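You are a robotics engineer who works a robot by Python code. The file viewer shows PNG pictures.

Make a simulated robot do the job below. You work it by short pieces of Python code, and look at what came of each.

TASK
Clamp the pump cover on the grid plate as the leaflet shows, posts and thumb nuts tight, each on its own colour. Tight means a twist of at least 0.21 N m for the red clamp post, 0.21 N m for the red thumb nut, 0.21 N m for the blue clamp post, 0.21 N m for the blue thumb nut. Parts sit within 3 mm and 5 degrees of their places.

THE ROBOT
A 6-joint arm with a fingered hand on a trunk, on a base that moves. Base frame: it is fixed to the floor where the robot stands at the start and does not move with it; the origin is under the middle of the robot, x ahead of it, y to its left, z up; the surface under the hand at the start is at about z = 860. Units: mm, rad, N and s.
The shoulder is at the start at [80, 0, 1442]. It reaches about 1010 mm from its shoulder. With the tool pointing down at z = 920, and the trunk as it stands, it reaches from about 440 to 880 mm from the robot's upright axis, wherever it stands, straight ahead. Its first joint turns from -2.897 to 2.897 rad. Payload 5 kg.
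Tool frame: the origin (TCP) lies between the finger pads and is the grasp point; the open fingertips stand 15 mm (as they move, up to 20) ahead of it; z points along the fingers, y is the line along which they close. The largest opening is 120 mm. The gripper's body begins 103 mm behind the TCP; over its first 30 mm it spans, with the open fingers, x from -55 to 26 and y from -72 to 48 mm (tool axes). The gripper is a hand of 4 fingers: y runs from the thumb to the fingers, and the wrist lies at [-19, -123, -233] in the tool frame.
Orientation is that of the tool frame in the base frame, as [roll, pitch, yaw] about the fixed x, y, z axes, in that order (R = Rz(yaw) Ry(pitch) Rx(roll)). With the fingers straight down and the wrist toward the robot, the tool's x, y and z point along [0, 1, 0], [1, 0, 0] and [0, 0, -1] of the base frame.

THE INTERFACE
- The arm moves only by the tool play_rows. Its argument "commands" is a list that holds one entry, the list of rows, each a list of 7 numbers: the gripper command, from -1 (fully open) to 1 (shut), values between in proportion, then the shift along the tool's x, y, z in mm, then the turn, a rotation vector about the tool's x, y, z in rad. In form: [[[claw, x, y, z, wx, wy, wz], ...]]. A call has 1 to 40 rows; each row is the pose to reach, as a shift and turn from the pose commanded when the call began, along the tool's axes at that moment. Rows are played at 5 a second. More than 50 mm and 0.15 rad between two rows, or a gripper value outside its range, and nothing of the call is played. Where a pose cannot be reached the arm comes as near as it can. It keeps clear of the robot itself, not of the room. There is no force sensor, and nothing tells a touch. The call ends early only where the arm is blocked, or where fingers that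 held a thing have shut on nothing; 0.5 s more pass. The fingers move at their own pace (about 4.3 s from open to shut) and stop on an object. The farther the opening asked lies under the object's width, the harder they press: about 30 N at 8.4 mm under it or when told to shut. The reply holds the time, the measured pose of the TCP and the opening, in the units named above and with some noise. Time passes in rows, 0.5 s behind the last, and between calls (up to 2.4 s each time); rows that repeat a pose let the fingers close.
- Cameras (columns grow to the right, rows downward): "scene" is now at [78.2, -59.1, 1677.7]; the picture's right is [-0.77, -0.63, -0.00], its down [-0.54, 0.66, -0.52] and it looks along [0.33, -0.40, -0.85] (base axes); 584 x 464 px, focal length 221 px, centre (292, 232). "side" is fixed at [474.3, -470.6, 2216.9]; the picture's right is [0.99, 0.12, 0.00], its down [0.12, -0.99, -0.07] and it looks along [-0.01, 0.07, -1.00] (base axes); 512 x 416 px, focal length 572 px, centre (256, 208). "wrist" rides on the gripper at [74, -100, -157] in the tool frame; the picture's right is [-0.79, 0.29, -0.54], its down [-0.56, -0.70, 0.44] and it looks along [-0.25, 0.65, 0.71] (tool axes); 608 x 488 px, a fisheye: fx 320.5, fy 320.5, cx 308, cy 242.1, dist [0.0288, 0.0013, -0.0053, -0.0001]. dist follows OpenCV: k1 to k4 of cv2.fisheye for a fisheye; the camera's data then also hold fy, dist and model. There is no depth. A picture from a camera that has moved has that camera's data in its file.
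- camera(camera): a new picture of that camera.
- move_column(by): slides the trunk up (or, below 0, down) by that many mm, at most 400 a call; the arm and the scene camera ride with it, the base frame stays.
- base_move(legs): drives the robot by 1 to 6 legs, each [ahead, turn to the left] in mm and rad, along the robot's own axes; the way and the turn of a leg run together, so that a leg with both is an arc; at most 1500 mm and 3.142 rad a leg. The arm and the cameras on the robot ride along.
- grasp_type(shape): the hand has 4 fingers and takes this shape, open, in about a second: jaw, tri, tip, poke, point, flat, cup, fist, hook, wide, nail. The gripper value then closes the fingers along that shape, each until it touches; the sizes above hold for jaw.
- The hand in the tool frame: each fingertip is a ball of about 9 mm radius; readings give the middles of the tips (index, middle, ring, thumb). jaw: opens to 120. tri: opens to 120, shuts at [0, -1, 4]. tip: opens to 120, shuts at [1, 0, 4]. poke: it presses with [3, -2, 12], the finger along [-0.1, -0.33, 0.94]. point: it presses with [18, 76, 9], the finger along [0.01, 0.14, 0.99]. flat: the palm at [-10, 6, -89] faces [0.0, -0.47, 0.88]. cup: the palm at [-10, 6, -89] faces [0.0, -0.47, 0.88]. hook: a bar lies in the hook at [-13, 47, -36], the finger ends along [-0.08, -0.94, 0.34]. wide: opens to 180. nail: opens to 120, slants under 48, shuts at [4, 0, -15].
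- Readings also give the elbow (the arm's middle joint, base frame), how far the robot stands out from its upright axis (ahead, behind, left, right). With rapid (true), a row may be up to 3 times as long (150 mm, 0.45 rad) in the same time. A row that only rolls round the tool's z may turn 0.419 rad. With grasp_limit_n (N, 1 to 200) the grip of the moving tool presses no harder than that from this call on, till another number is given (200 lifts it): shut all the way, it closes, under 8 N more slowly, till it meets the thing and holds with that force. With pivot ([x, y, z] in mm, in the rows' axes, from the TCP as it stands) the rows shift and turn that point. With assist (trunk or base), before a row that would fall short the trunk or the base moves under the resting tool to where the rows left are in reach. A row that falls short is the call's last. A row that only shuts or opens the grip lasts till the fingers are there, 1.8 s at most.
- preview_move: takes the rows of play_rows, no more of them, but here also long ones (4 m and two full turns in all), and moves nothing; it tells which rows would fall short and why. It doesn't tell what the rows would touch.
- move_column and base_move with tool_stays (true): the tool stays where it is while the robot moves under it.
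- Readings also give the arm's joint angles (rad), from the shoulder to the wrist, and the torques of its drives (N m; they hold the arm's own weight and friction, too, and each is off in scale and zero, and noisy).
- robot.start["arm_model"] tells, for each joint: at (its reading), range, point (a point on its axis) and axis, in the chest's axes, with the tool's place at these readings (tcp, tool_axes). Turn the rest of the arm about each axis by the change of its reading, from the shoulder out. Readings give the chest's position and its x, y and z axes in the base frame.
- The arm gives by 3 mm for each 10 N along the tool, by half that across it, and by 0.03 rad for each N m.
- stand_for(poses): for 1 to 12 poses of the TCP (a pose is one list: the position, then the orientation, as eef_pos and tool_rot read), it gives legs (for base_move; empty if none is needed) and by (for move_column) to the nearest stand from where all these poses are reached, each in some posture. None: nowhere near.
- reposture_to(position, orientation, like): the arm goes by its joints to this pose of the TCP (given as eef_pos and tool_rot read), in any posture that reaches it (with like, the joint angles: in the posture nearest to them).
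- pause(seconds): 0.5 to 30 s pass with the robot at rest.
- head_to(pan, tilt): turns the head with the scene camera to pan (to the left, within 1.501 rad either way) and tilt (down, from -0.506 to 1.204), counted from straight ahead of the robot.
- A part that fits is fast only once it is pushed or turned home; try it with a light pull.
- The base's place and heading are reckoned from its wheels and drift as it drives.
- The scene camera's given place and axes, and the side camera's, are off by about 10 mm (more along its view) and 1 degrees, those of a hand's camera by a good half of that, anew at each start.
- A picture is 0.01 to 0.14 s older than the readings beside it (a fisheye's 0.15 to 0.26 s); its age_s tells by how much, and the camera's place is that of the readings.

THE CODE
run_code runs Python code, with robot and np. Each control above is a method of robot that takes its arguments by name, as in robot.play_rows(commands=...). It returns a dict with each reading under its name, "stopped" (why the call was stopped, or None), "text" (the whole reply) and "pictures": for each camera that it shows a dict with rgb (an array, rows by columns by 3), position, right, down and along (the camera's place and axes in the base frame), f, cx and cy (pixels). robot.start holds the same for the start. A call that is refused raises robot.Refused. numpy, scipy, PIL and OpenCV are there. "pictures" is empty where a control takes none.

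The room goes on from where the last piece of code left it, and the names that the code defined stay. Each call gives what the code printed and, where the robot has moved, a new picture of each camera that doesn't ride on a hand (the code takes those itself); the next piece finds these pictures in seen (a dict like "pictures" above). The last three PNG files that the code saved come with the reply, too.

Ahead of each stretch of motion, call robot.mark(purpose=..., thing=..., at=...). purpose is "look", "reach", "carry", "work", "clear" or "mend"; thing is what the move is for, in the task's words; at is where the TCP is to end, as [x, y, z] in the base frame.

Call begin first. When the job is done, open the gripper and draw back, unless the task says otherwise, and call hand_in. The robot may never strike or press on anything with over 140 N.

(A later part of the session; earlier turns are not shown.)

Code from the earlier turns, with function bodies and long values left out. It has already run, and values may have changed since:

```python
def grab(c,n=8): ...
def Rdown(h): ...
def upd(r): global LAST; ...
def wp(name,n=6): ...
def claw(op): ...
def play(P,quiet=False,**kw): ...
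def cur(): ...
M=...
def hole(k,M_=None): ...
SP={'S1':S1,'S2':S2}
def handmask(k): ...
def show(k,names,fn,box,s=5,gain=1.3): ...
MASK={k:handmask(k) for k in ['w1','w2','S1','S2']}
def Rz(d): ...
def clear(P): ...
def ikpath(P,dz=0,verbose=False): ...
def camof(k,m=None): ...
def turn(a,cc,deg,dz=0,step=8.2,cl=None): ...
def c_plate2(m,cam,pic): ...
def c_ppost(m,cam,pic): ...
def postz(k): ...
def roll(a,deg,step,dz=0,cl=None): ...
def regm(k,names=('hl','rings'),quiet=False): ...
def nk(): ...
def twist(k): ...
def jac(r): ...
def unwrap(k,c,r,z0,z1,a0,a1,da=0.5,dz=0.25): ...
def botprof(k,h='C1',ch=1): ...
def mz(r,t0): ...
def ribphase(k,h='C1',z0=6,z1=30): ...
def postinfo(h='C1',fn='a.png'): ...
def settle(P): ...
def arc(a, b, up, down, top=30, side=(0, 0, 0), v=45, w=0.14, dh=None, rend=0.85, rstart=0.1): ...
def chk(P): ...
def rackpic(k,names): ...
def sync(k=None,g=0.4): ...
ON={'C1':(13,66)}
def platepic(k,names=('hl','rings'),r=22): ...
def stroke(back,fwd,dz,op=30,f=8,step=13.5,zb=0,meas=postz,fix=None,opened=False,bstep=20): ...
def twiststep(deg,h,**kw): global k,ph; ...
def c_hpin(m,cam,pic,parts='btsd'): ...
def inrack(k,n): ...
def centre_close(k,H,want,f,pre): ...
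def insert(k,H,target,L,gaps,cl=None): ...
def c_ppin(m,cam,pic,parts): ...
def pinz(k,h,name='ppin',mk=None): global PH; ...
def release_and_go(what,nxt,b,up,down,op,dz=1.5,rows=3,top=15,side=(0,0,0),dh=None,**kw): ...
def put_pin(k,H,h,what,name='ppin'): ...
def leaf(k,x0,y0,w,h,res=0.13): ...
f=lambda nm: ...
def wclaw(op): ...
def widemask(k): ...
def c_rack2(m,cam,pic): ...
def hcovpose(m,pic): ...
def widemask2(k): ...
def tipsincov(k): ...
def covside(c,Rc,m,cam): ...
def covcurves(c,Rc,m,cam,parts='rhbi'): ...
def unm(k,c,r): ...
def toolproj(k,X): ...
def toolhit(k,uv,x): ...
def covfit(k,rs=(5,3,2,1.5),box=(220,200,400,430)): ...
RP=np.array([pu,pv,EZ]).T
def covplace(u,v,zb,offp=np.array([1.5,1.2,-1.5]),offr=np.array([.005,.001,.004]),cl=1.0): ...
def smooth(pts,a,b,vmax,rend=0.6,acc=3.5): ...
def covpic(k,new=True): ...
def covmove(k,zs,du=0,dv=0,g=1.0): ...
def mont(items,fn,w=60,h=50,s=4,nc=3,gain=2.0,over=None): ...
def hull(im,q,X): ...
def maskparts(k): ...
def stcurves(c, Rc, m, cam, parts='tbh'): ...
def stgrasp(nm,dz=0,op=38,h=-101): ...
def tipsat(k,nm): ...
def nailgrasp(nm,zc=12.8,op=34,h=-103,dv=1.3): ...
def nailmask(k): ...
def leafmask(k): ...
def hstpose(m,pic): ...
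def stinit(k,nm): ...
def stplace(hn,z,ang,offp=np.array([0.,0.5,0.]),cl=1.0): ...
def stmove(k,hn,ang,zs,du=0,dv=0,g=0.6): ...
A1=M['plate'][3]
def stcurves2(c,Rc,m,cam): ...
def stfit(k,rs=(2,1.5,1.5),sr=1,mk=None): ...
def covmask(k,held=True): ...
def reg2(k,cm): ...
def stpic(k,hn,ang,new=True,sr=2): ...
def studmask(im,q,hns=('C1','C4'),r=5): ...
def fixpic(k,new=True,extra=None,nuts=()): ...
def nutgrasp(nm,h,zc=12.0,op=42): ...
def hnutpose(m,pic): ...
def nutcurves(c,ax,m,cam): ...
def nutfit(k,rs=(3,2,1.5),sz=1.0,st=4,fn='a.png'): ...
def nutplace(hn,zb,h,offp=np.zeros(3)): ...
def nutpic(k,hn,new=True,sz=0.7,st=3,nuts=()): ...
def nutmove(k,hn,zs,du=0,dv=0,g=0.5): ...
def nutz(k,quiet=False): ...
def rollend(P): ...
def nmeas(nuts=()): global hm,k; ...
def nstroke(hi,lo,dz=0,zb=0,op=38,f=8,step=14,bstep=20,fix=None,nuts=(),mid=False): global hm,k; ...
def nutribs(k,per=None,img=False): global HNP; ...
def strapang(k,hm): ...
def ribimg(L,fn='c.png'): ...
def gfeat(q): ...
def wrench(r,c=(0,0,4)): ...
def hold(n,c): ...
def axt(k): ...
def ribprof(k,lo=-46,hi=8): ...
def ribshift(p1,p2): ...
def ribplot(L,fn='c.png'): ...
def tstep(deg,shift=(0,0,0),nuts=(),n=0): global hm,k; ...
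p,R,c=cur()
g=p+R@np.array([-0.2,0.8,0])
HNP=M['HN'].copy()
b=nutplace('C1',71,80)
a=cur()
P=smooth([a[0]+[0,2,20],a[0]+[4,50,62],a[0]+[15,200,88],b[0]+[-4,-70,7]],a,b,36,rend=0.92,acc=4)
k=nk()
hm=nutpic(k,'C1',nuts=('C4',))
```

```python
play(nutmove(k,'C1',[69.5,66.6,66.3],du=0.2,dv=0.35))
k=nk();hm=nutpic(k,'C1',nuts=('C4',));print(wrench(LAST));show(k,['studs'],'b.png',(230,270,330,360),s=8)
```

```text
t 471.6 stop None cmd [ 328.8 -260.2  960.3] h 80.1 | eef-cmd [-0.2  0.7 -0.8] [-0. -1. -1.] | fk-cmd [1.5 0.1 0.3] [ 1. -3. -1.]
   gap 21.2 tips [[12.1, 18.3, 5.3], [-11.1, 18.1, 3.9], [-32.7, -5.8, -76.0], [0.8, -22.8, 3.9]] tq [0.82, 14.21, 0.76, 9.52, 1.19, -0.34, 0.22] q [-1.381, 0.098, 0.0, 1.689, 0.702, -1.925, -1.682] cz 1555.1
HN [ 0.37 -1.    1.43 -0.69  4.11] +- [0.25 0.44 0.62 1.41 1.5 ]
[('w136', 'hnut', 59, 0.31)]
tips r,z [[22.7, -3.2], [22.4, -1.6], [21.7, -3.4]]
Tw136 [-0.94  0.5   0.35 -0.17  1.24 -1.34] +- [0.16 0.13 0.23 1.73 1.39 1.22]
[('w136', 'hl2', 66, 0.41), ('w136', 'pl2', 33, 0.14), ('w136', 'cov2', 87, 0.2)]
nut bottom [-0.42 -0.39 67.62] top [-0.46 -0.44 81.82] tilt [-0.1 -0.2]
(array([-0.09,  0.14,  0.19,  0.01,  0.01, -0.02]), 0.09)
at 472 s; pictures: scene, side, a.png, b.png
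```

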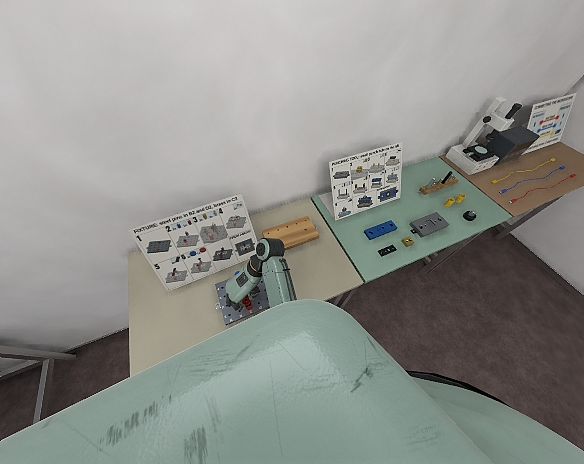

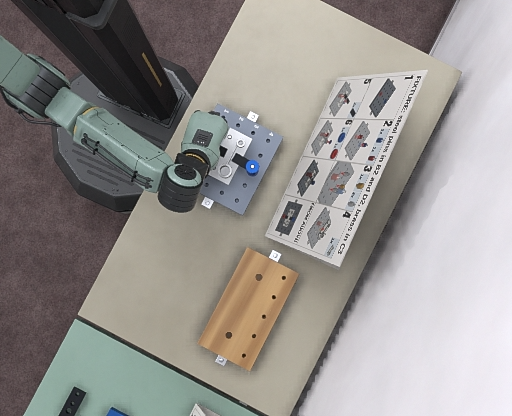

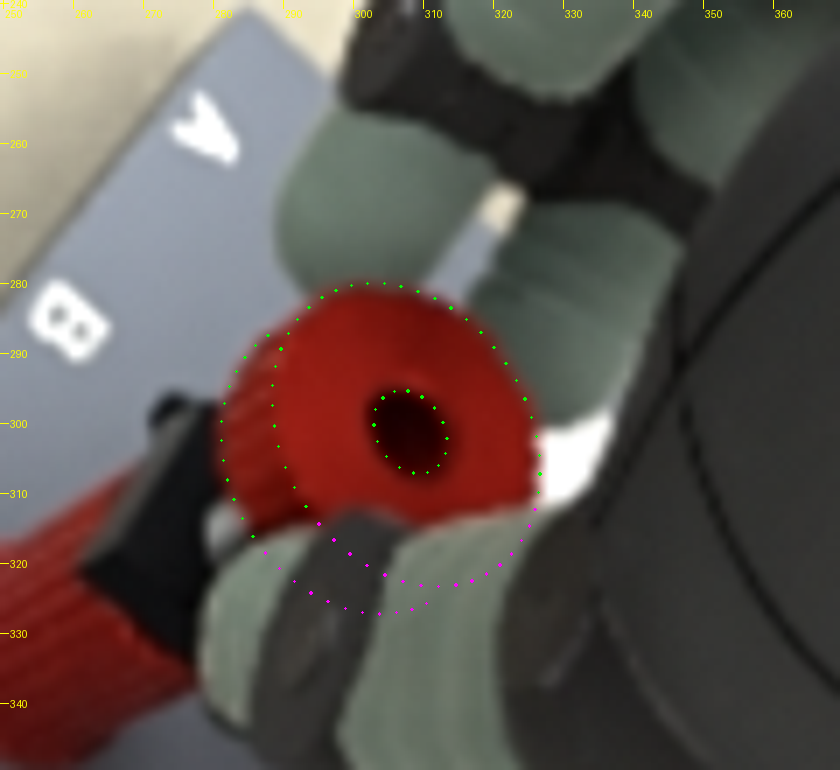

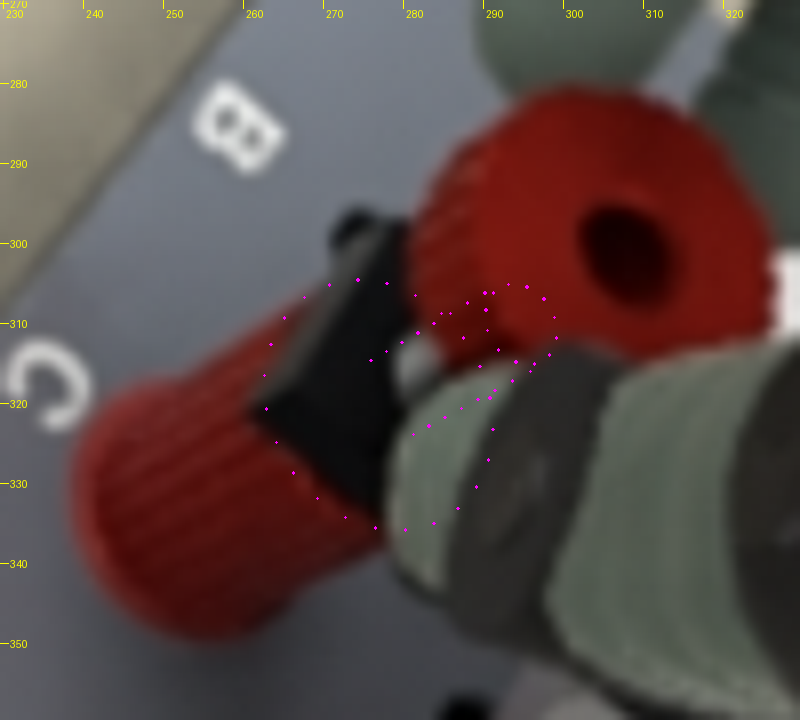

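```python
play(nutmove(k,'C1',[66.8,65,63,61.3,61],du=-0.05,dv=0.1))
k=nk();hm=nutpic(k,'C1',nuts=('C4',),sz=1.2);print(wrench(LAST))
```

```text
t 472.9 stop None cmd [ 328.9 -259.9  954.8] h 80.0 | eef-cmd [ 0.6 -1.  -0.6] [-2. -3. -0.] | fk-cmd [ 1.1 -1.4 -2.4] [-2. -3.  0.]
   gap 21.3 tips [[12.1, 18.3, 5.3], [-11.1, 18.1, 3.9], [-32.7, -5.8, -76.0], [0.8, -22.8, 3.9]] tq [1.44, 13.5, 0.56, 9.16, 1.29, -0.18, 0.18] q [-1.379, 0.098, 0.0, 1.665, 0.695, -1.909, -1.7] cz 1555.1
HN [ 0.78 -1.39  1.14 -1.11  2.69] +- [0.33 0.57 0.85 1.49 1.63]
[('w137', 'hnut', 59, 0.28)]
tips r,z [[22.8, -3.8], [22.9, -2.1], [21.3, -3.3]]
Tw137 [ 0.    0.81  0.26  1.72  1.47 -1.03] +- [0.15 0.12 0.21 1.72 1.39 1.17]
[('w137', 'hl2', 69, 0.41), ('w137', 'pl2', 34, 0.11), ('w137', 'cov2', 92, 0.19)]
nut bottom [ 0.35  0.87 60.33] top [ 0.52  0.92 74.53] tilt [0.7 0.2]
(array([-0.53,  0.14,  1.14, -0.02, -0.01,  0.01]), 0.09)
at 473 s; pictures: scene, side, a.png
```

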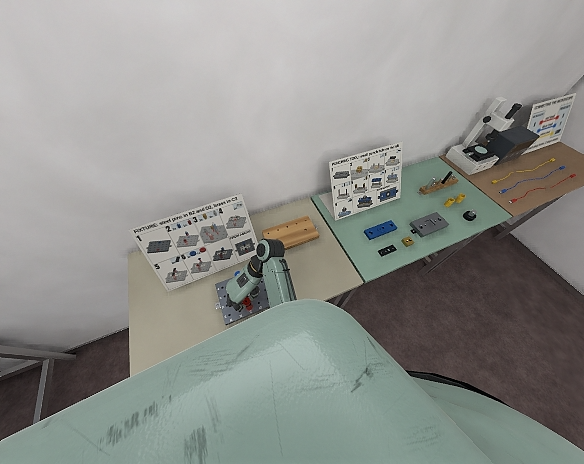

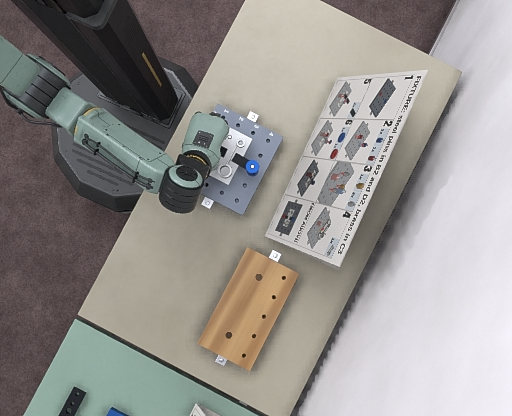

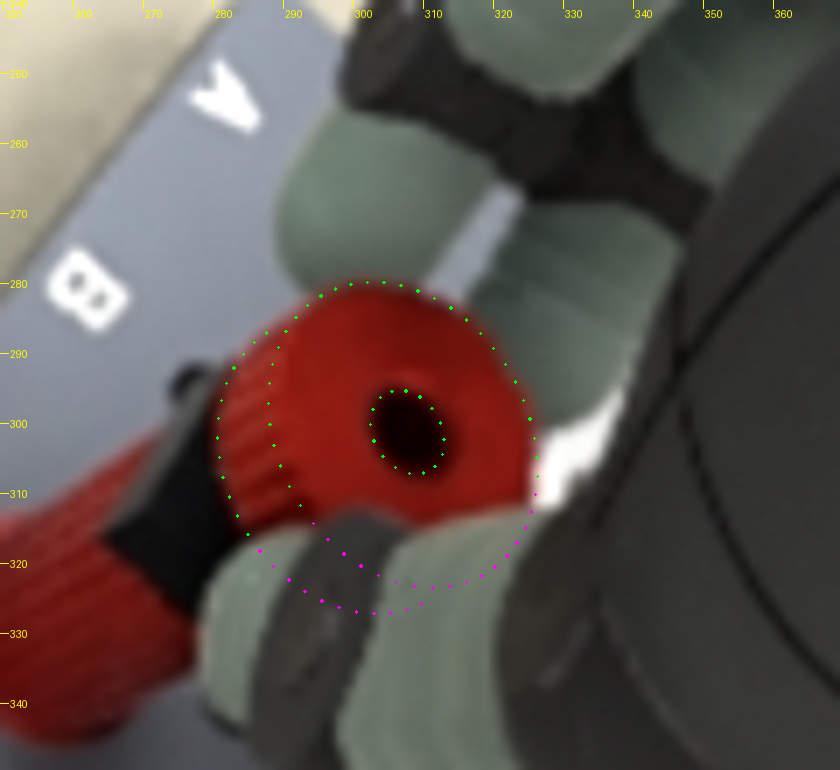

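```python
play(nutmove(k,'C1',[59,57,55.4,55.1],du=0.1,dv=0.3))
k=nk();hm=nutpic(k,'C1',nuts=('C4',),sz=1.2);print(wrench(LAST));nutz(k)
```

```text
t 474.0 stop None cmd [ 329.5 -259.9  948.6] h 80.0 | eef-cmd [0.3 0.8 1.9] [ 3. -5. -1.] | fk-cmd [-0.5 -1.   0.8] [ 3. -5.  1.]
   gap 21.6 tips [[12.1, 18.3, 5.3], [-11.1, 18.1, 3.9], [-32.7, -5.8, -76.0], [0.8, -22.8, 3.9]] tq [0.66, 12.78, 0.6, 8.91, 1.17, -0.01, 0.18] q [-1.381, 0.096, 0.0, 1.658, 0.691, -1.899, -1.707] cz 1555.6
HN [ 0.77 -1.52  0.69 -0.05  1.52] +- [0.33 0.56 0.84 1.48 1.62]
[('w138', 'hnut', 56, 0.19)]
tips r,z [[22.9, -4.3], [23.0, -2.9], [21.2, -3.5]]
Tw138 [-0.14  0.69 -0.96  1.69  2.72 -1.19] +- [0.15 0.11 0.22 1.7  1.42 1.2 ]
[('w138', 'hl2', 64, 0.39), ('w138', 'pl2', 31, 0.14), ('w138', 'cov2', 92, 0.18)]
nut bottom [ 0.02  0.25 56.4 ] top [ 0.37  0.17 70.59] tilt [ 1.4 -0.3]
(array([-0.97,  1.15,  3.32,  0.  , -0.01,  0.03]), 0.09)
w138 nut top [70.43] score 39 TCP [ 1.   0.9 71.3] tips z [66.6 68.3 66.6] axis in tool [ 0.9 -1.3]
at 474 s; pictures: scene, side, a.png
```

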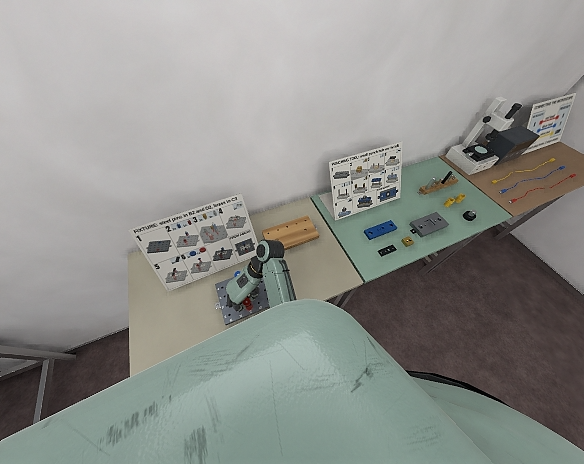

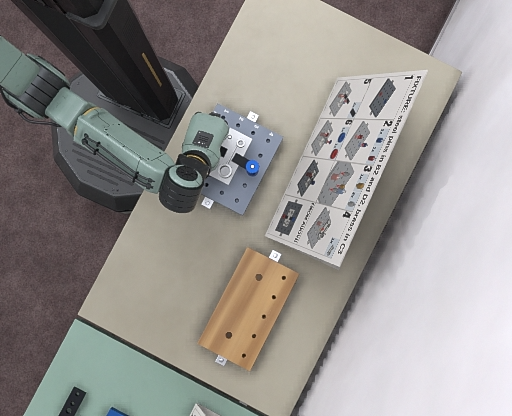

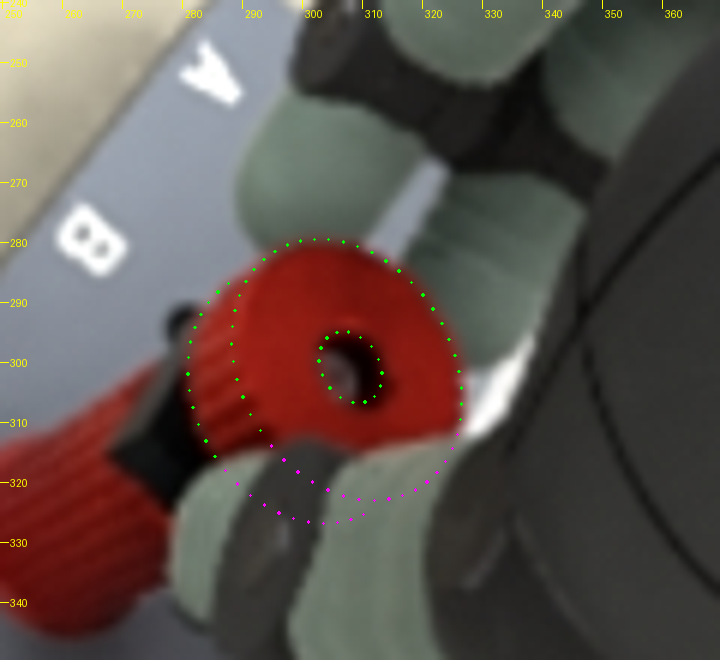

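```python
a=cur();cc=a[0]+a[1]@np.array([0.8,-1.3,2]);print((cc-hole('C1'))@RP)
P=turn(a,cc,-184,dz=0.0);P=settle(P);print(len(P),clear(P),min(ikpath(P)),ikpath(P)[-1])
assert clear(P)>10 and min(ikpath(P))>0.012
robot.mark(purpose='work',thing='red thumb nut',at=(hole('C1')+[0,0,68]).round(1).tolist())
play(P,grasp_limit_n=7);z=nmeas(('C4',));print(wrench(LAST))
```

```text
[ 0.07   0.297 68.439]
25 182.5 0.02 0.02
t 479.3 stop None cmd [ 327.5 -261.9  948.6] h -104.0 | eef-cmd [1.2 0.4 0.2] [ 2. -6. -2.] | fk-cmd [0.  0.4 0. ] [ 1. -6. -4.]
   gap 20.8 tips [[10.7, 18.2, 4.2], [-12.0, 17.8, 3.3], [-33.2, -5.4, -77.4], [0.8, -22.8, 3.9]] tq [2.59, 10.83, 0.96, 8.21, -1.51, -0.83, 0.24] q [-2.033, 0.035, 0.0, 1.731, -0.674, -1.983, 1.773] cz 1555.6
Tw139 [-0.89  0.2   0.68  0.75  0.62  7.54] +- [0.07 0.08 0.14 0.95 1.16 0.7 ]
[('w139', 'hl2', 96, 0.23), ('w139', 'pl2', 56, 0.31), ('w139', 'cov2', 184, 0.16)]
w139 nut top [69.57] score 46 TCP [-0.6 -0.4 71.6] tips z [67.8 68.8 67. ] axis in tool [ 0.5 -0.7]
sA 49 [ 0.4 -0.5 50.3] angle 1.6 toe u -1.0; sB 51 [ 0.6  1.4 50.4] angle -2.9 toe u -2.0;    yaw lag mrad -3.6 J7 0.24
(array([-1.04,  3.01,  2.83,  0.01, -0.01,  0.08]), 0.09)
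at 479 s; pictures: scene, side, a.png
```

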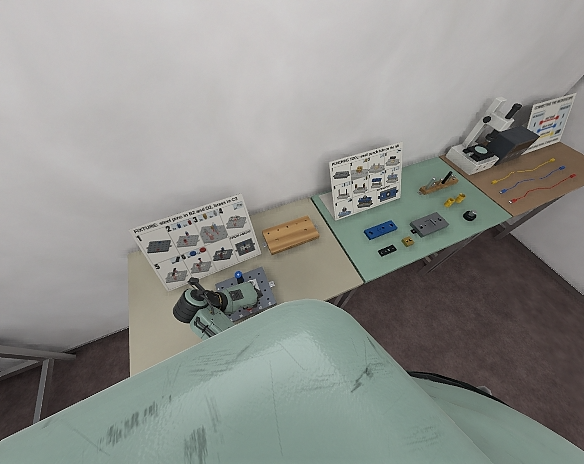

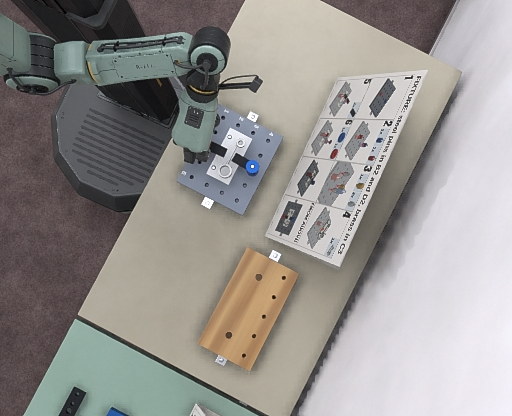

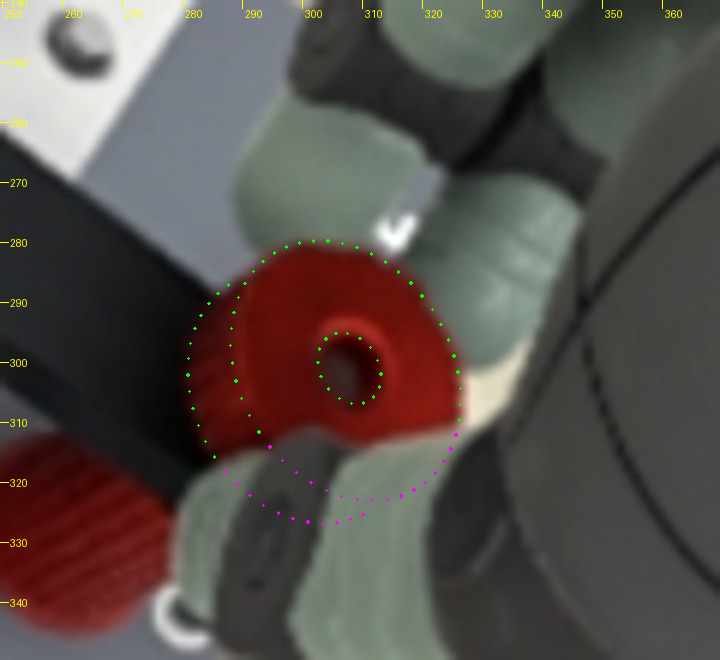

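```python
print(ikpath([(hole('C1')+[0,0,70.5],Rdown(h),0) for h in (-104,-102,-100,-60,0,60,86,88,90,92)]))
z=nstroke(88,-102,fix=hole('C1')+[-0.1,-0.2,70.5],nuts=('C4',),mid=True)
z=nstroke(88,-102,nuts=('C4',))
```

```text
[0.03, 0.05, 0.07, 0.51, 0.52, 0.28, 0.06, 0.04, 0.03, 0.01]
Tw140 [-0.72 -0.6   1.32  1.93  5.23  2.73] +- [0.14 0.11 0.22 1.66 1.28 1.15]
[('w140', 'hl2', 58, 0.22), ('w140', 'pl2', 35, 0.21), ('w140', 'cov2', 95, 0.21)]
w140 nut top [70.26] score 42 TCP [-1.   0.4 72.4] tips z [68.4 68.4 69.8] axis in tool [-1.  -0.4]
sB 36 [-0.5  1.2 50.5] angle -3.2 toe u -3.4;    yaw lag mrad -3.2 J7 0.24
t 489.4 stop None cmd [ 328.2 -261.   948.6] h -102.0 | eef-cmd [-0.4 -0.1 -1. ] [ 4. -8. -1.] | fk-cmd [-0.  -0.3 -0.3] [ 3. -6. -4.]
   gap 22.6 tips [[10.7, 18.2, 4.2], [-10.3, 18.0, 3.5], [-32.8, -4.8, -77.7], [-1.0, -24.4, 3.7]] tq [1.5, 9.81, 0.62, 8.26, -1.05, -1.18, 0.09] q [-2.019, 0.012, 0.0, 1.768, -0.648, -1.95, 1.742] cz 1555.9
Tw141 [-0.51 -0.4   1.14  0.77 -0.92 -0.47] +- [0.07 0.08 0.14 0.95 1.16 0.7 ]
[('w141', 'hl2', 97, 0.25), ('w141', 'pl2', 55, 0.24), ('w141', 'cov2', 188, 0.17)]
w141 nut top [69.04] score 46 TCP [-0.  -0.9 71. ] tips z [66.8 67.3 67.5] axis in tool [-0.2 -0.8]
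sA 50 [ 0.6 -0.4 50.3] angle 1.9 toe u -1.1; sB 57 [ 0.3  1.4 50.3] angle -2.7 toe u -2.0;    yaw lag mrad -2.2 J7 0.09
t 498.6 stop None cmd [ 328.2 -261.   948.6] h -102.0 | eef-cmd [ 0.3  1.  -0.4] [ -7. -12.  -8.] | fk-cmd [ 0.4  1.7 -0.2] [-5. -9. -5.]
   gap 21.3 tips [[11.6, 17.8, 5.2], [-11.6, 19.0, 4.0], [-32.8, -4.8, -77.7], [-0.1, -21.6, 4.4]] tq [2.87, 10.68, 0.57, 9.24, -2.01, -1.12, 0.14] q [-2.028, 0.014, 0.0, 1.763, -0.654, -1.951, 1.752] cz 1556.0
Tw142 [-0.11 -0.65  0.43 -1.29 -1.22 24.31] +- [0.07 0.08 0.14 0.98 1.16 0.72]
[('w142', 'hl2', 102, 0.25), ('w142', 'pl2', 57, 0.36), ('w142', 'cov2', 178, 0.18)]
w142 nut top [68.29] score 44 TCP [ 0.6  0.1 70.8] tips z [65.9 66.8 66.3] axis in tool [-0.7  0.2]
sA 49 [ 0.6 -0.3 50.3] angle 1.8 toe u -1.0; sB 50 [ 0.4  1.4 50.4] angle -2.8 toe u -2.1;    yaw lag mrad -6.8 J7 0.14
at 499 s; pictures: scene, side, a.png
```

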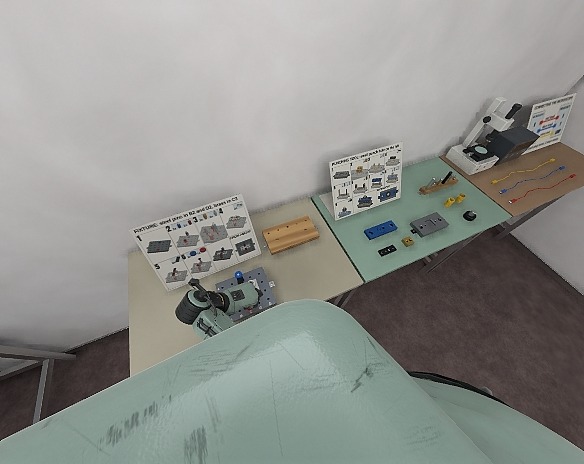

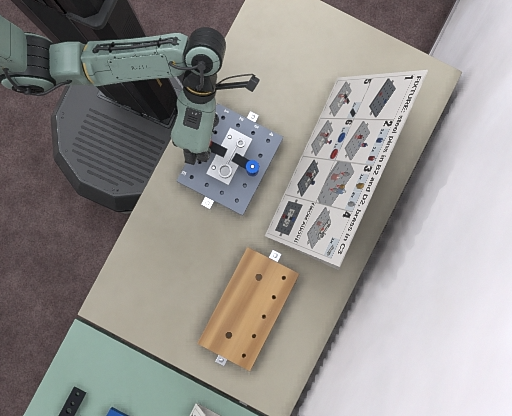

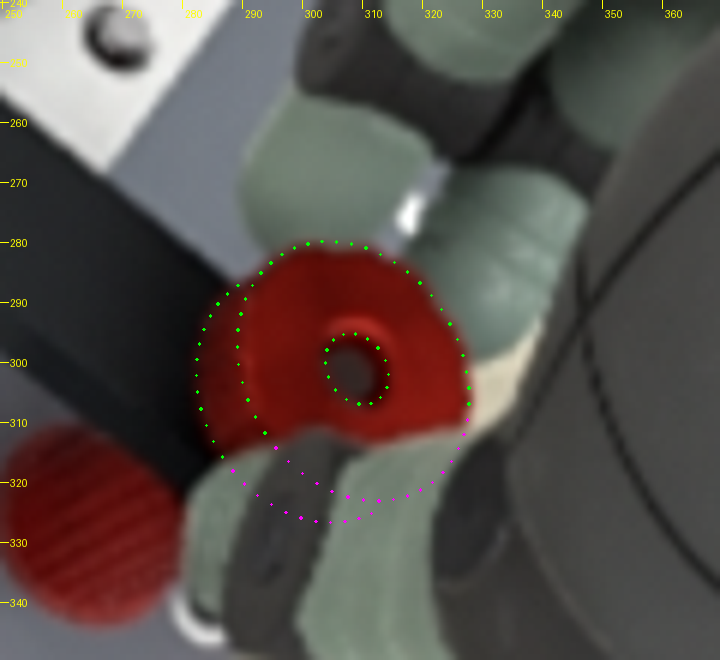

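```python
z=nstroke(89,-103,zb=-1.5,dz=0.9,nuts=('C4',))
assert abs(M['sA'][3]-A1-1.7)<1
z=nstroke(89,-103,zb=-1.4,dz=1.0,nuts=('C4',))
```

```text
t 507.6 stop None cmd [ 328.2 -261.   948. ] h -103.0 | eef-cmd [-0.3  2.  -1.5] [-0. -4. -1.] | fk-cmd [-0.   1.3 -1.1] [-2. -5. -2.]
   gap 22.2 tips [[11.0, 18.4, 4.6], [-11.6, 19.0, 4.0], [-32.6, -6.3, -77.8], [-0.1, -22.0, 4.0]] tq [2.26, 12.07, 1.0, 10.43, -1.77, -0.83, 0.25] q [-2.025, 0.019, 0.0, 1.754, -0.649, -1.958, 1.763] cz 1556.0
Tw143 [ 0.92 -0.86  0.75 -2.57 -1.76 40.42] +- [0.07 0.08 0.14 0.96 1.16 0.72]
[('w143', 'hl2', 96, 0.21), ('w143', 'pl2', 57, 0.29), ('w143', 'cov2', 186, 0.18)]
w143 nut top [67.71] score 42 TCP [ 1.   0.2 69.5] tips z [65.  65.5 65.5] axis in tool [-1.   0.4]
sA 48 [ 0.6 -0.3 50.3] angle 1.8 toe u -1.0; sB 50 [ 0.4  1.5 50.4] angle -2.7 toe u -2.0;    yaw lag mrad -1.9 J7 0.25
t 516.8 stop None cmd [ 328.2 -261.   947.6] h -103.0 | eef-cmd [ 0.2  2.1 -1.3] [ 4. -4. -4.] | fk-cmd [ 0.8  0.9 -0.5] [ 6. -2. -3.]
   gap 22.2 tips [[13.2, 17.8, 5.2], [-11.3, 19.1, 4.3], [-32.9, -4.4, -78.2], [-0.1, -22.0, 4.0]] tq [1.28, 12.56, 0.78, 10.0, -1.16, -0.73, 0.18] q [-2.021, 0.023, 0.0, 1.752, -0.642, -1.96, 1.759] cz 1556.3
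Tw144 [ 0.15 -0.67  0.5  -1.52 -4.17  2.56] +- [0.07 0.08 0.13 0.95 1.16 0.71]
[('w144', 'hl2', 97, 0.22), ('w144', 'pl2', 55, 0.3), ('w144', 'cov2', 192, 0.19)]
w144 nut top [67.39] score 42 TCP [ 0.9  0.4 69.4] tips z [64.2 64.9 65.5] axis in tool [-0.8  0.6]
sA 49 [ 0.7 -0.5 50.3] angle 1.9 toe u -1.0; sB 57 [ 0.4  1.4 50.3] angle -2.8 toe u -2.0;    yaw lag mrad -4.0 J7 0.18
at 517 s; pictures: scene, side, a.png
```

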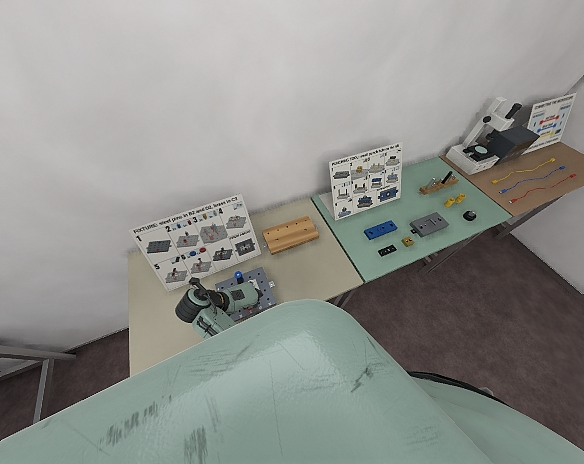

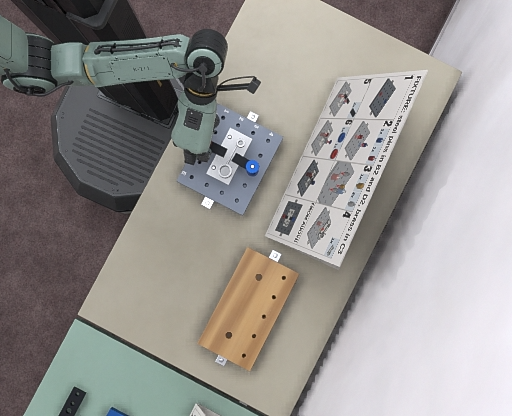

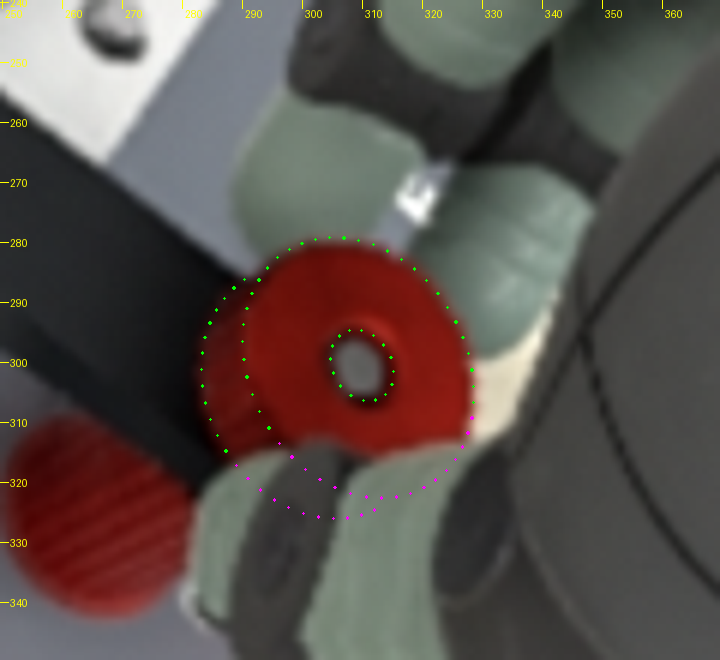

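```python
z=nstroke(89,-103,zb=-1.3,dz=1.2,nuts=('C4',));print(wrench(LAST)[0])
assert abs(M['sA'][3]-A1-1.7)<1
z=nstroke(89,-103,zb=-1.5,dz=1.2,nuts=('C4',));print(wrench(LAST)[0])
```

```text
t 526.0 stop None cmd [ 328.2 -261.   947.5] h -103.0 | eef-cmd [ 0.7 -1.1 -1.5] [ 1. -8. -3.] | fk-cmd [ 0.4 -0.2 -0.5] [ -1. -10.  -3.]
   gap 21.1 tips [[12.7, 17.2, 5.2], [-12.0, 17.1, 5.6], [-31.8, -5.3, -77.8], [-0.7, -23.3, 3.3]] tq [0.76, 13.23, 0.87, 10.47, -1.28, -0.61, 0.21] q [-2.023, 0.017, 0.0, 1.756, -0.648, -1.953, 1.765] cz 1556.4
Tw145 [-0.36  0.06  0.67 -0.45  1.6  44.6 ] +- [0.07 0.08 0.14 0.95 1.15 0.72]
[('w145', 'hl2', 97, 0.19), ('w145', 'pl2', 57, 0.27), ('w145', 'cov2', 186, 0.16)]
w145 nut top [66.29] score 35 TCP [ 0.3 -0.5 69.1] tips z [63.9 63.3 65.8] axis in tool [-0.4 -0.4]
sA 50 [ 0.6 -0.4 50.3] angle 1.8 toe u -1.1; sB 48 [ 0.5  1.3 50.4] angle -2.9 toe u -2.1;    yaw lag mrad -4.0 J7 0.21
[-1.3  -1.3  -3.3   0.   -0.01  0.05]
t 535.2 stop None cmd [ 328.2 -261.   947.2] h -103.0 | eef-cmd [ 0.5 -1.  -0.9] [ 3. -6. -1.] | fk-cmd [-0.1  0.5 -0.4] [ 2. -4. -0.]
   gap 20.5 tips [[11.3, 18.0, 4.8], [-10.6, 18.3, 4.7], [-33.1, -5.1, -77.4], [1.3, -22.8, 3.6]] tq [1.6, 10.96, 0.79, 9.58, -1.64, -0.78, 0.19] q [-2.019, 0.019, 0.0, 1.754, -0.646, -1.955, 1.756] cz 1556.2
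Tw146 [ 0.25 -0.13  0.09  2.5   0.61 -0.41] +- [0.07 0.08 0.13 0.91 1.14 0.71]
[('w146', 'hl2', 99, 0.27), ('w146', 'pl2', 57, 0.17), ('w146', 'cov2', 185, 0.17)]
w146 nut top [65.45] score 39 TCP [ 0.7 -0.4 68.6] tips z [63.7 63.8 65.2] axis in tool [-0.7 -0.2]
sA 48 [ 0.5 -0.6 50.3] angle 1.6 toe u -1.0; sB 55 [ 0.5  1.3 50.4] angle -2.9 toe u -2.1;    yaw lag mrad -1.4 J7 0.19
[-1.63  1.56 -0.93 -0.    0.01 -0.  ]
at 535 s; pictures: scene, side, a.png
```

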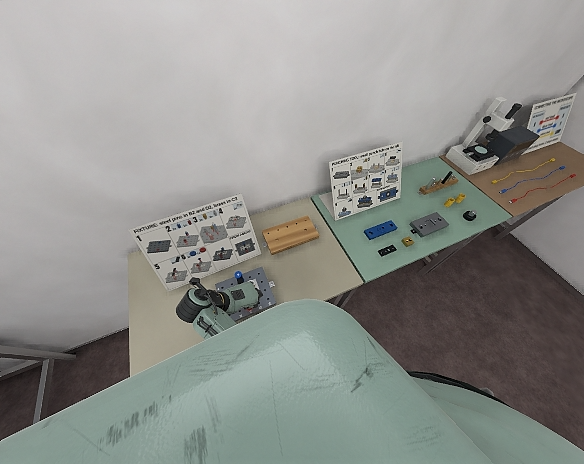

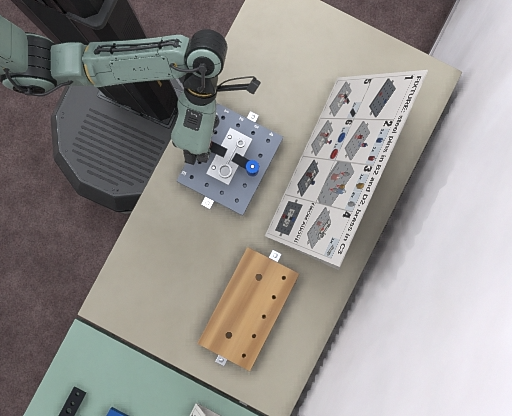

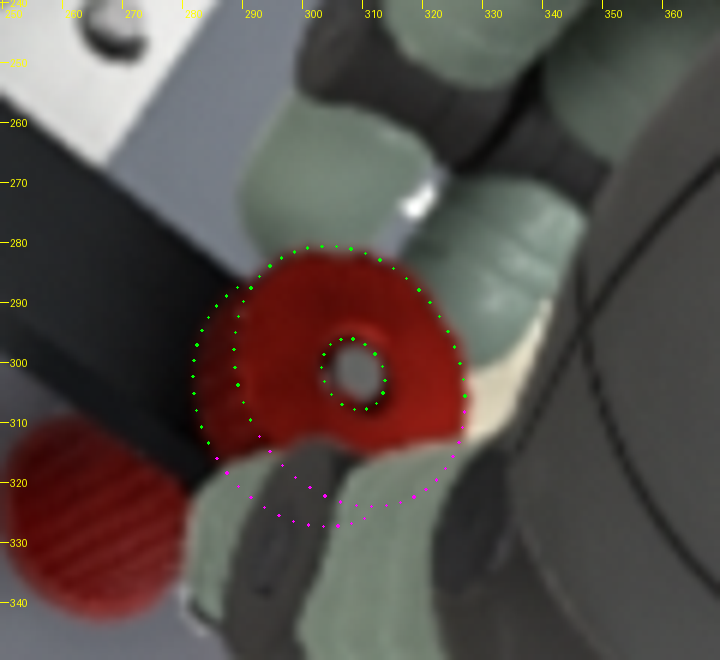

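```python
z=nstroke(89,-103,zb=-1.2,dz=1.3,nuts=('C4',));print(wrench(LAST)[0]);MASK[k]=hm;show(k,['sA','sB'],'b.png',(140,170,380,380),s=4)
```

```text
t 544.5 stop None cmd [ 328.2 -261.   947.3] h -103.0 | eef-cmd [ 0.8  1.6 -0.8] [ 1. -5. -4.] | fk-cmd [-0.1  1.7 -0.1] [-1. -5. -4.]
   gap 19.8 tips [[12.5, 17.2, 4.9], [-12.9, 19.8, 4.1], [-33.7, -5.0, -78.7], [-3.1, -22.4, 4.2]] tq [2.0, 11.78, 0.66, 10.07, -1.93, -0.81, 0.33] q [-2.023, 0.019, 0.0, 1.754, -0.648, -1.958, 1.763] cz 1556.3
Tw147 [-0.49 -0.51  0.27  0.22 -0.67 -0.92] +- [0.07 0.08 0.14 0.97 1.19 0.73]
[('w147', 'hl2', 97, 0.27), ('w147', 'pl2', 53, 0.28), ('w147', 'cov2', 180, 0.16)]
w147 nut top [65.06] score 43 TCP [ 0.3  0.4 69.7] tips z [64.8 65.5 65.5] axis in tool [-0.3  0.5]
sA 51 [ 0.2 -0.5 50.3] angle -0.4 toe u 0.5; sB 58 [ 0.3  1.3 50.3] angle -2.7 toe u -2.1;    yaw lag mrad -3.6 J7 0.33
[-1.24  1.98 -2.4   0.    0.    0.13]
at 544 s; pictures: scene, side, a.png, b.png
```

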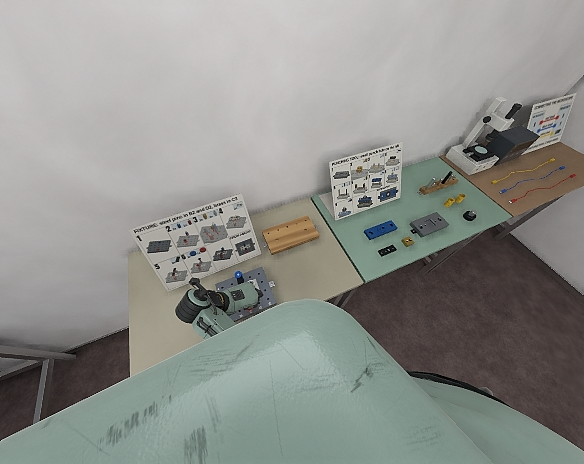

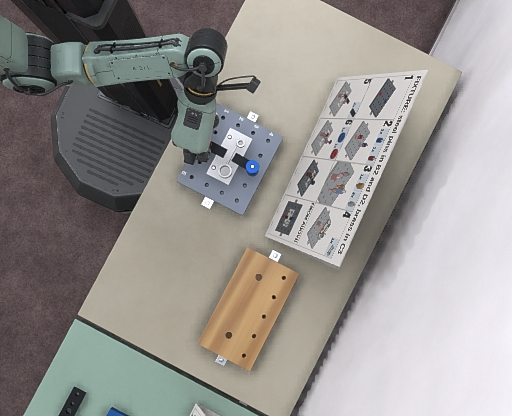

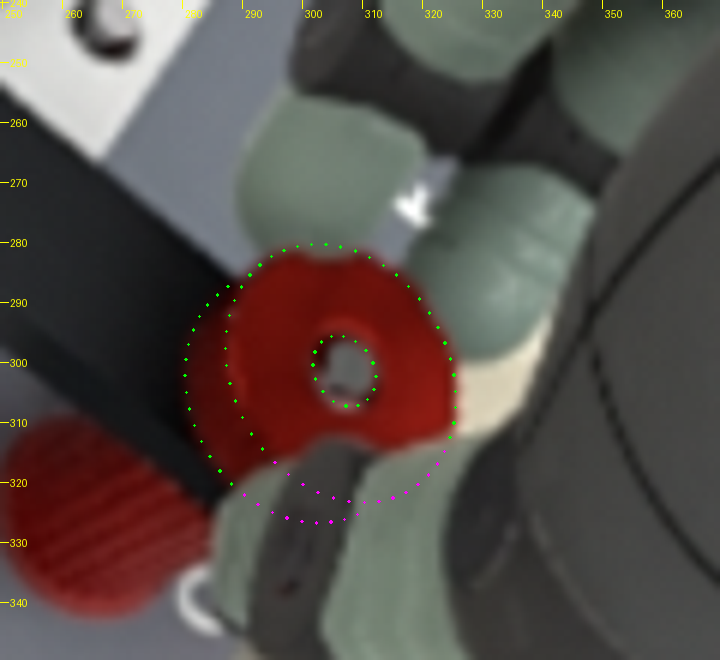

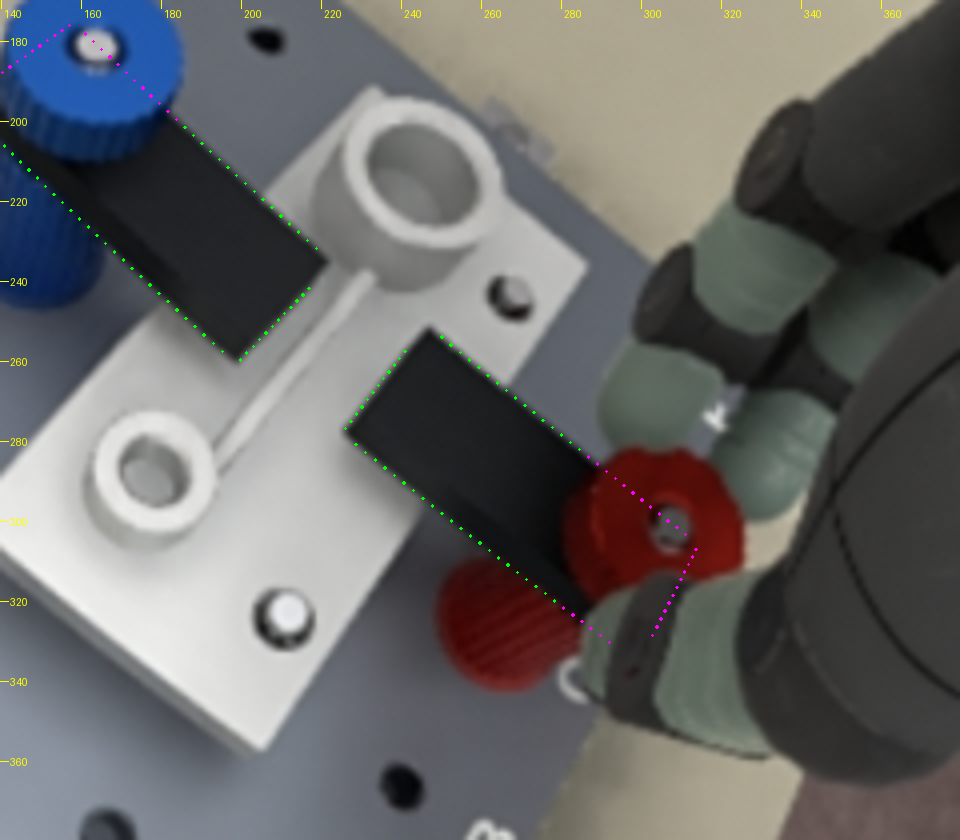

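```python
print('post ribs',ribphase('w140','C1',6,22),ribphase('w136','C1',6,22))
p,R,c=cur();a=(p,R,claw(39));P=[a]+roll(a,184,20)
g=(np.array([328.3,-261.1,hole('C1')[2]+64.2]),Rdown(90),claw(35));P+=[(g[0]+[0,0,2],Rdown(87),claw(39)),g,(g[0],g[1],1.0)]
P+=rollend(roll(P[-1],-27,7));print(len(P),min(ikpath(P)));assert min(ikpath(P))>0.015
play(P,grasp_limit_n=200);k=nk();wp(k,14);hm=fixpic(k,False,None,('C1','C4'));nutz(k);strapang(k,hm);PR=[ribprof(k)];ribplot(PR)
print(wrench(LAST,axt(k)),twist(k),'post ribs',ribphase(k,'C1',6,22))
```

```text
post ribs [(9.0, 5.6), (10.0, 7.5)] [(12.2, 5.2), (13.1, 7.0)]
21 0.04
t 552.1 stop None cmd [ 328.3 -261.1  942.3] h 63.0 | eef-cmd [-1.4  1.4  0.8] [ 3. -3.  8.] | fk-cmd [-0.1  1.9 -0.4] [ 2. -4.  7.]
   gap 18.0 tips [[12.5, 16.6, 4.2], [-11.7, 18.0, 3.7], [-33.2, -5.0, -77.2], [-2.9, -20.7, 2.7]] tq [3.0, 14.68, 0.73, 10.75, 0.91, 1.48, 0.2] q [-1.37, 0.009, 0.0, 1.751, 0.66, -1.74, -1.484] cz 1555.2
Tw148 [-0.31 -0.16 -0.14 -0.25  1.83  0.72] +- [0.13 0.1  0.18 1.29 1.43 1.07]
[('w148', 'hl2', 82, 0.3), ('w148', 'pl2', 52, 0.17), ('w148', 'cov2', 71, 0.21)]
w148 nut top [64.99] score 36 TCP [-1.2  1.  64. ] tips z [59.9 60.4 61.3] axis in tool [-1.5 -0.3]
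(array([-5.26, -1.38,  0.43, -0.03, -0.01,  0.32]), 0.09) 7.214695177054546 post ribs [(12.4, 5.3), (12.7, 6.6)]
at 552 s; pictures: scene, side, a.png, c.png
```

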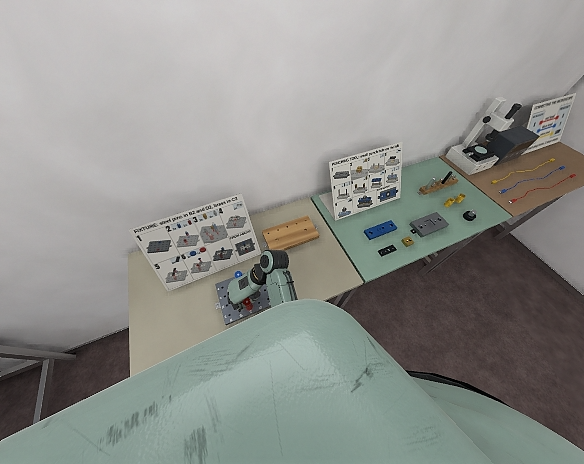

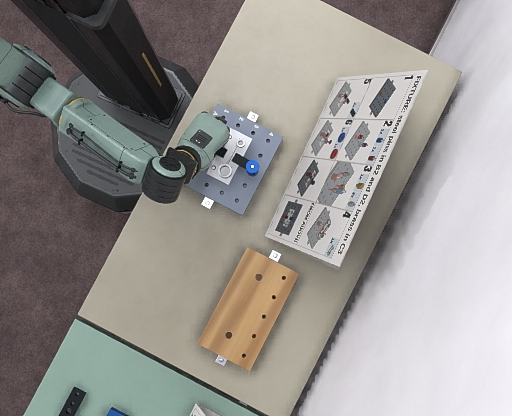

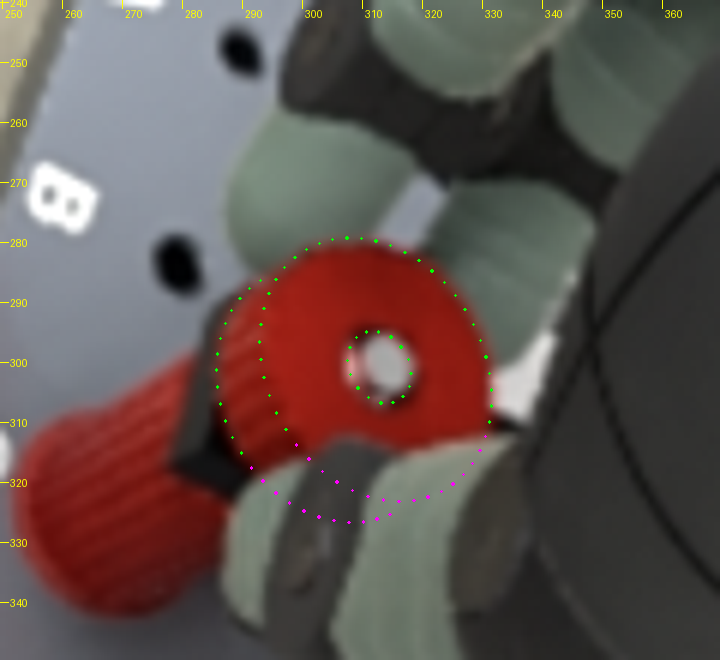

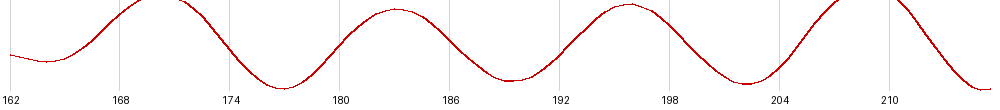

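```python
tstep(7,nuts=('C4',));print('post ribs',ribphase(k,'C1',6,22))
```

```text
Tw149 [-0.6  -0.13 -0.48 -0.82  0.3   6.61] +- [0.14 0.11 0.18 1.28 1.51 1.12]
[('w149', 'hl2', 84, 0.34), ('w149', 'pl2', 52, 0.25), ('w149', 'cov2', 61, 0.18)]
w149 nut top [65.21] score 39 TCP [-0.9  1.4 64.2] tips z [58.8 59.4 61.4] axis in tool [-1.5 -0.6]

  h 56 ribs (0.97, -6.5) wrench [-4.63  0.85 -0.92  0.33] lag 10.4 [[12.4, 15.0, 5.5], [-11.5, 17.7, 4.9], [-2.9, -20.7, 2.7]]
post ribs [(11.5, 4.3), (12.6, 6.7)]
at 553 s; pictures: scene, side, a.png, c.png
```

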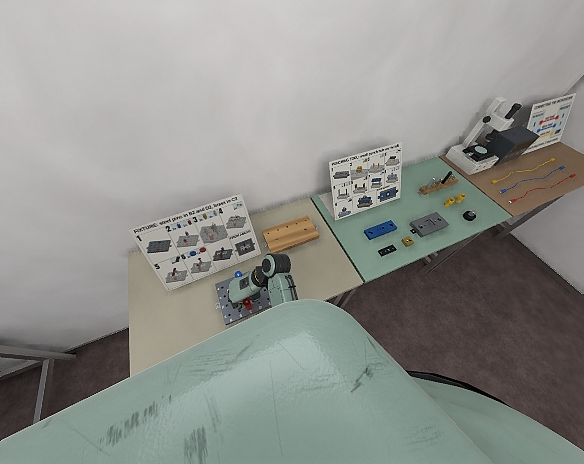

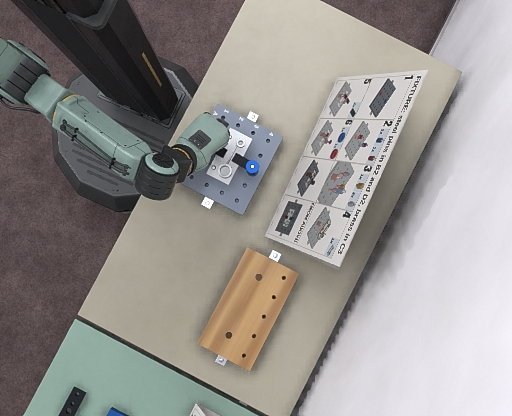

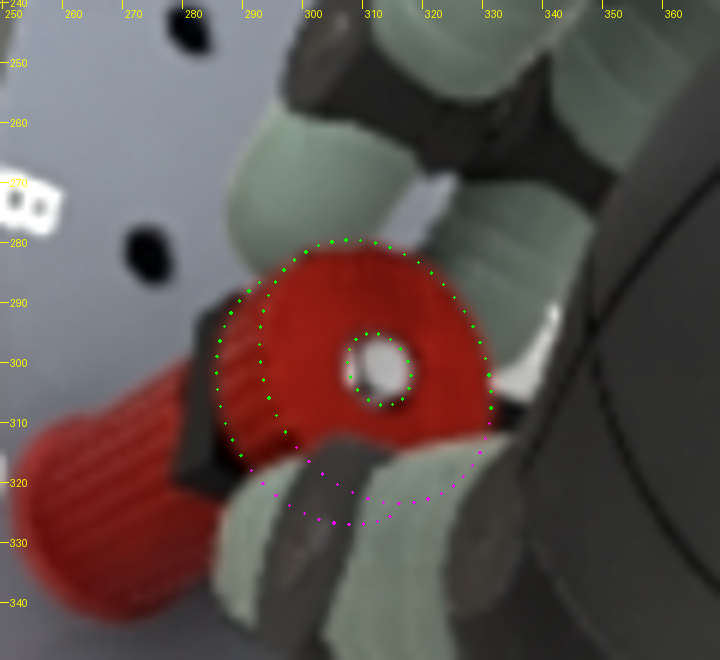

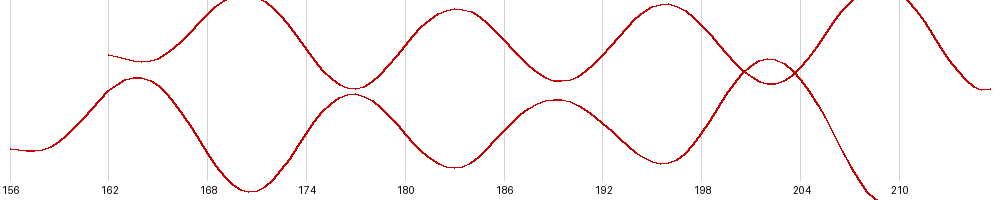

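```python
tstep(9,shift=(0,0,0.5),nuts=('C4',));print('post ribs',ribphase(k,'C1',6,22))
SP['S9']=grab('side',8);MASK['S9']=handmask('S9');show('S9',['sA','sB'],'b.png',(170,100,290,220),s=7,gain=1.0)
```

```text
Tw150 [-0.49 -0.05  0.29 -2.16  2.52 19.16] +- [0.14 0.12 0.19 1.28 1.66 1.13]
[('w150', 'hl2', 84, 0.33), ('w150', 'pl2', 52, 0.2), ('w150', 'cov2', 43, 0.23)]
w150 nut top [64.78] score 39 TCP [-1.   2.  64.4] tips z [60.  59.9 61.3] axis in tool [-2.1 -0.8]

  h 47 ribs (0.81, -1.0) wrench [-5.12  0.81  2.46  0.71] lag 22.8 [[11.6, 13.6, 4.6], [-10.9, 19.1, 4.6], [-5.2, -22.0, 2.8]]
post ribs [(12.8, 4.4), (12.9, 5.3)]
at 554 s; pictures: scene, side, a.png, c.png, b.png
```

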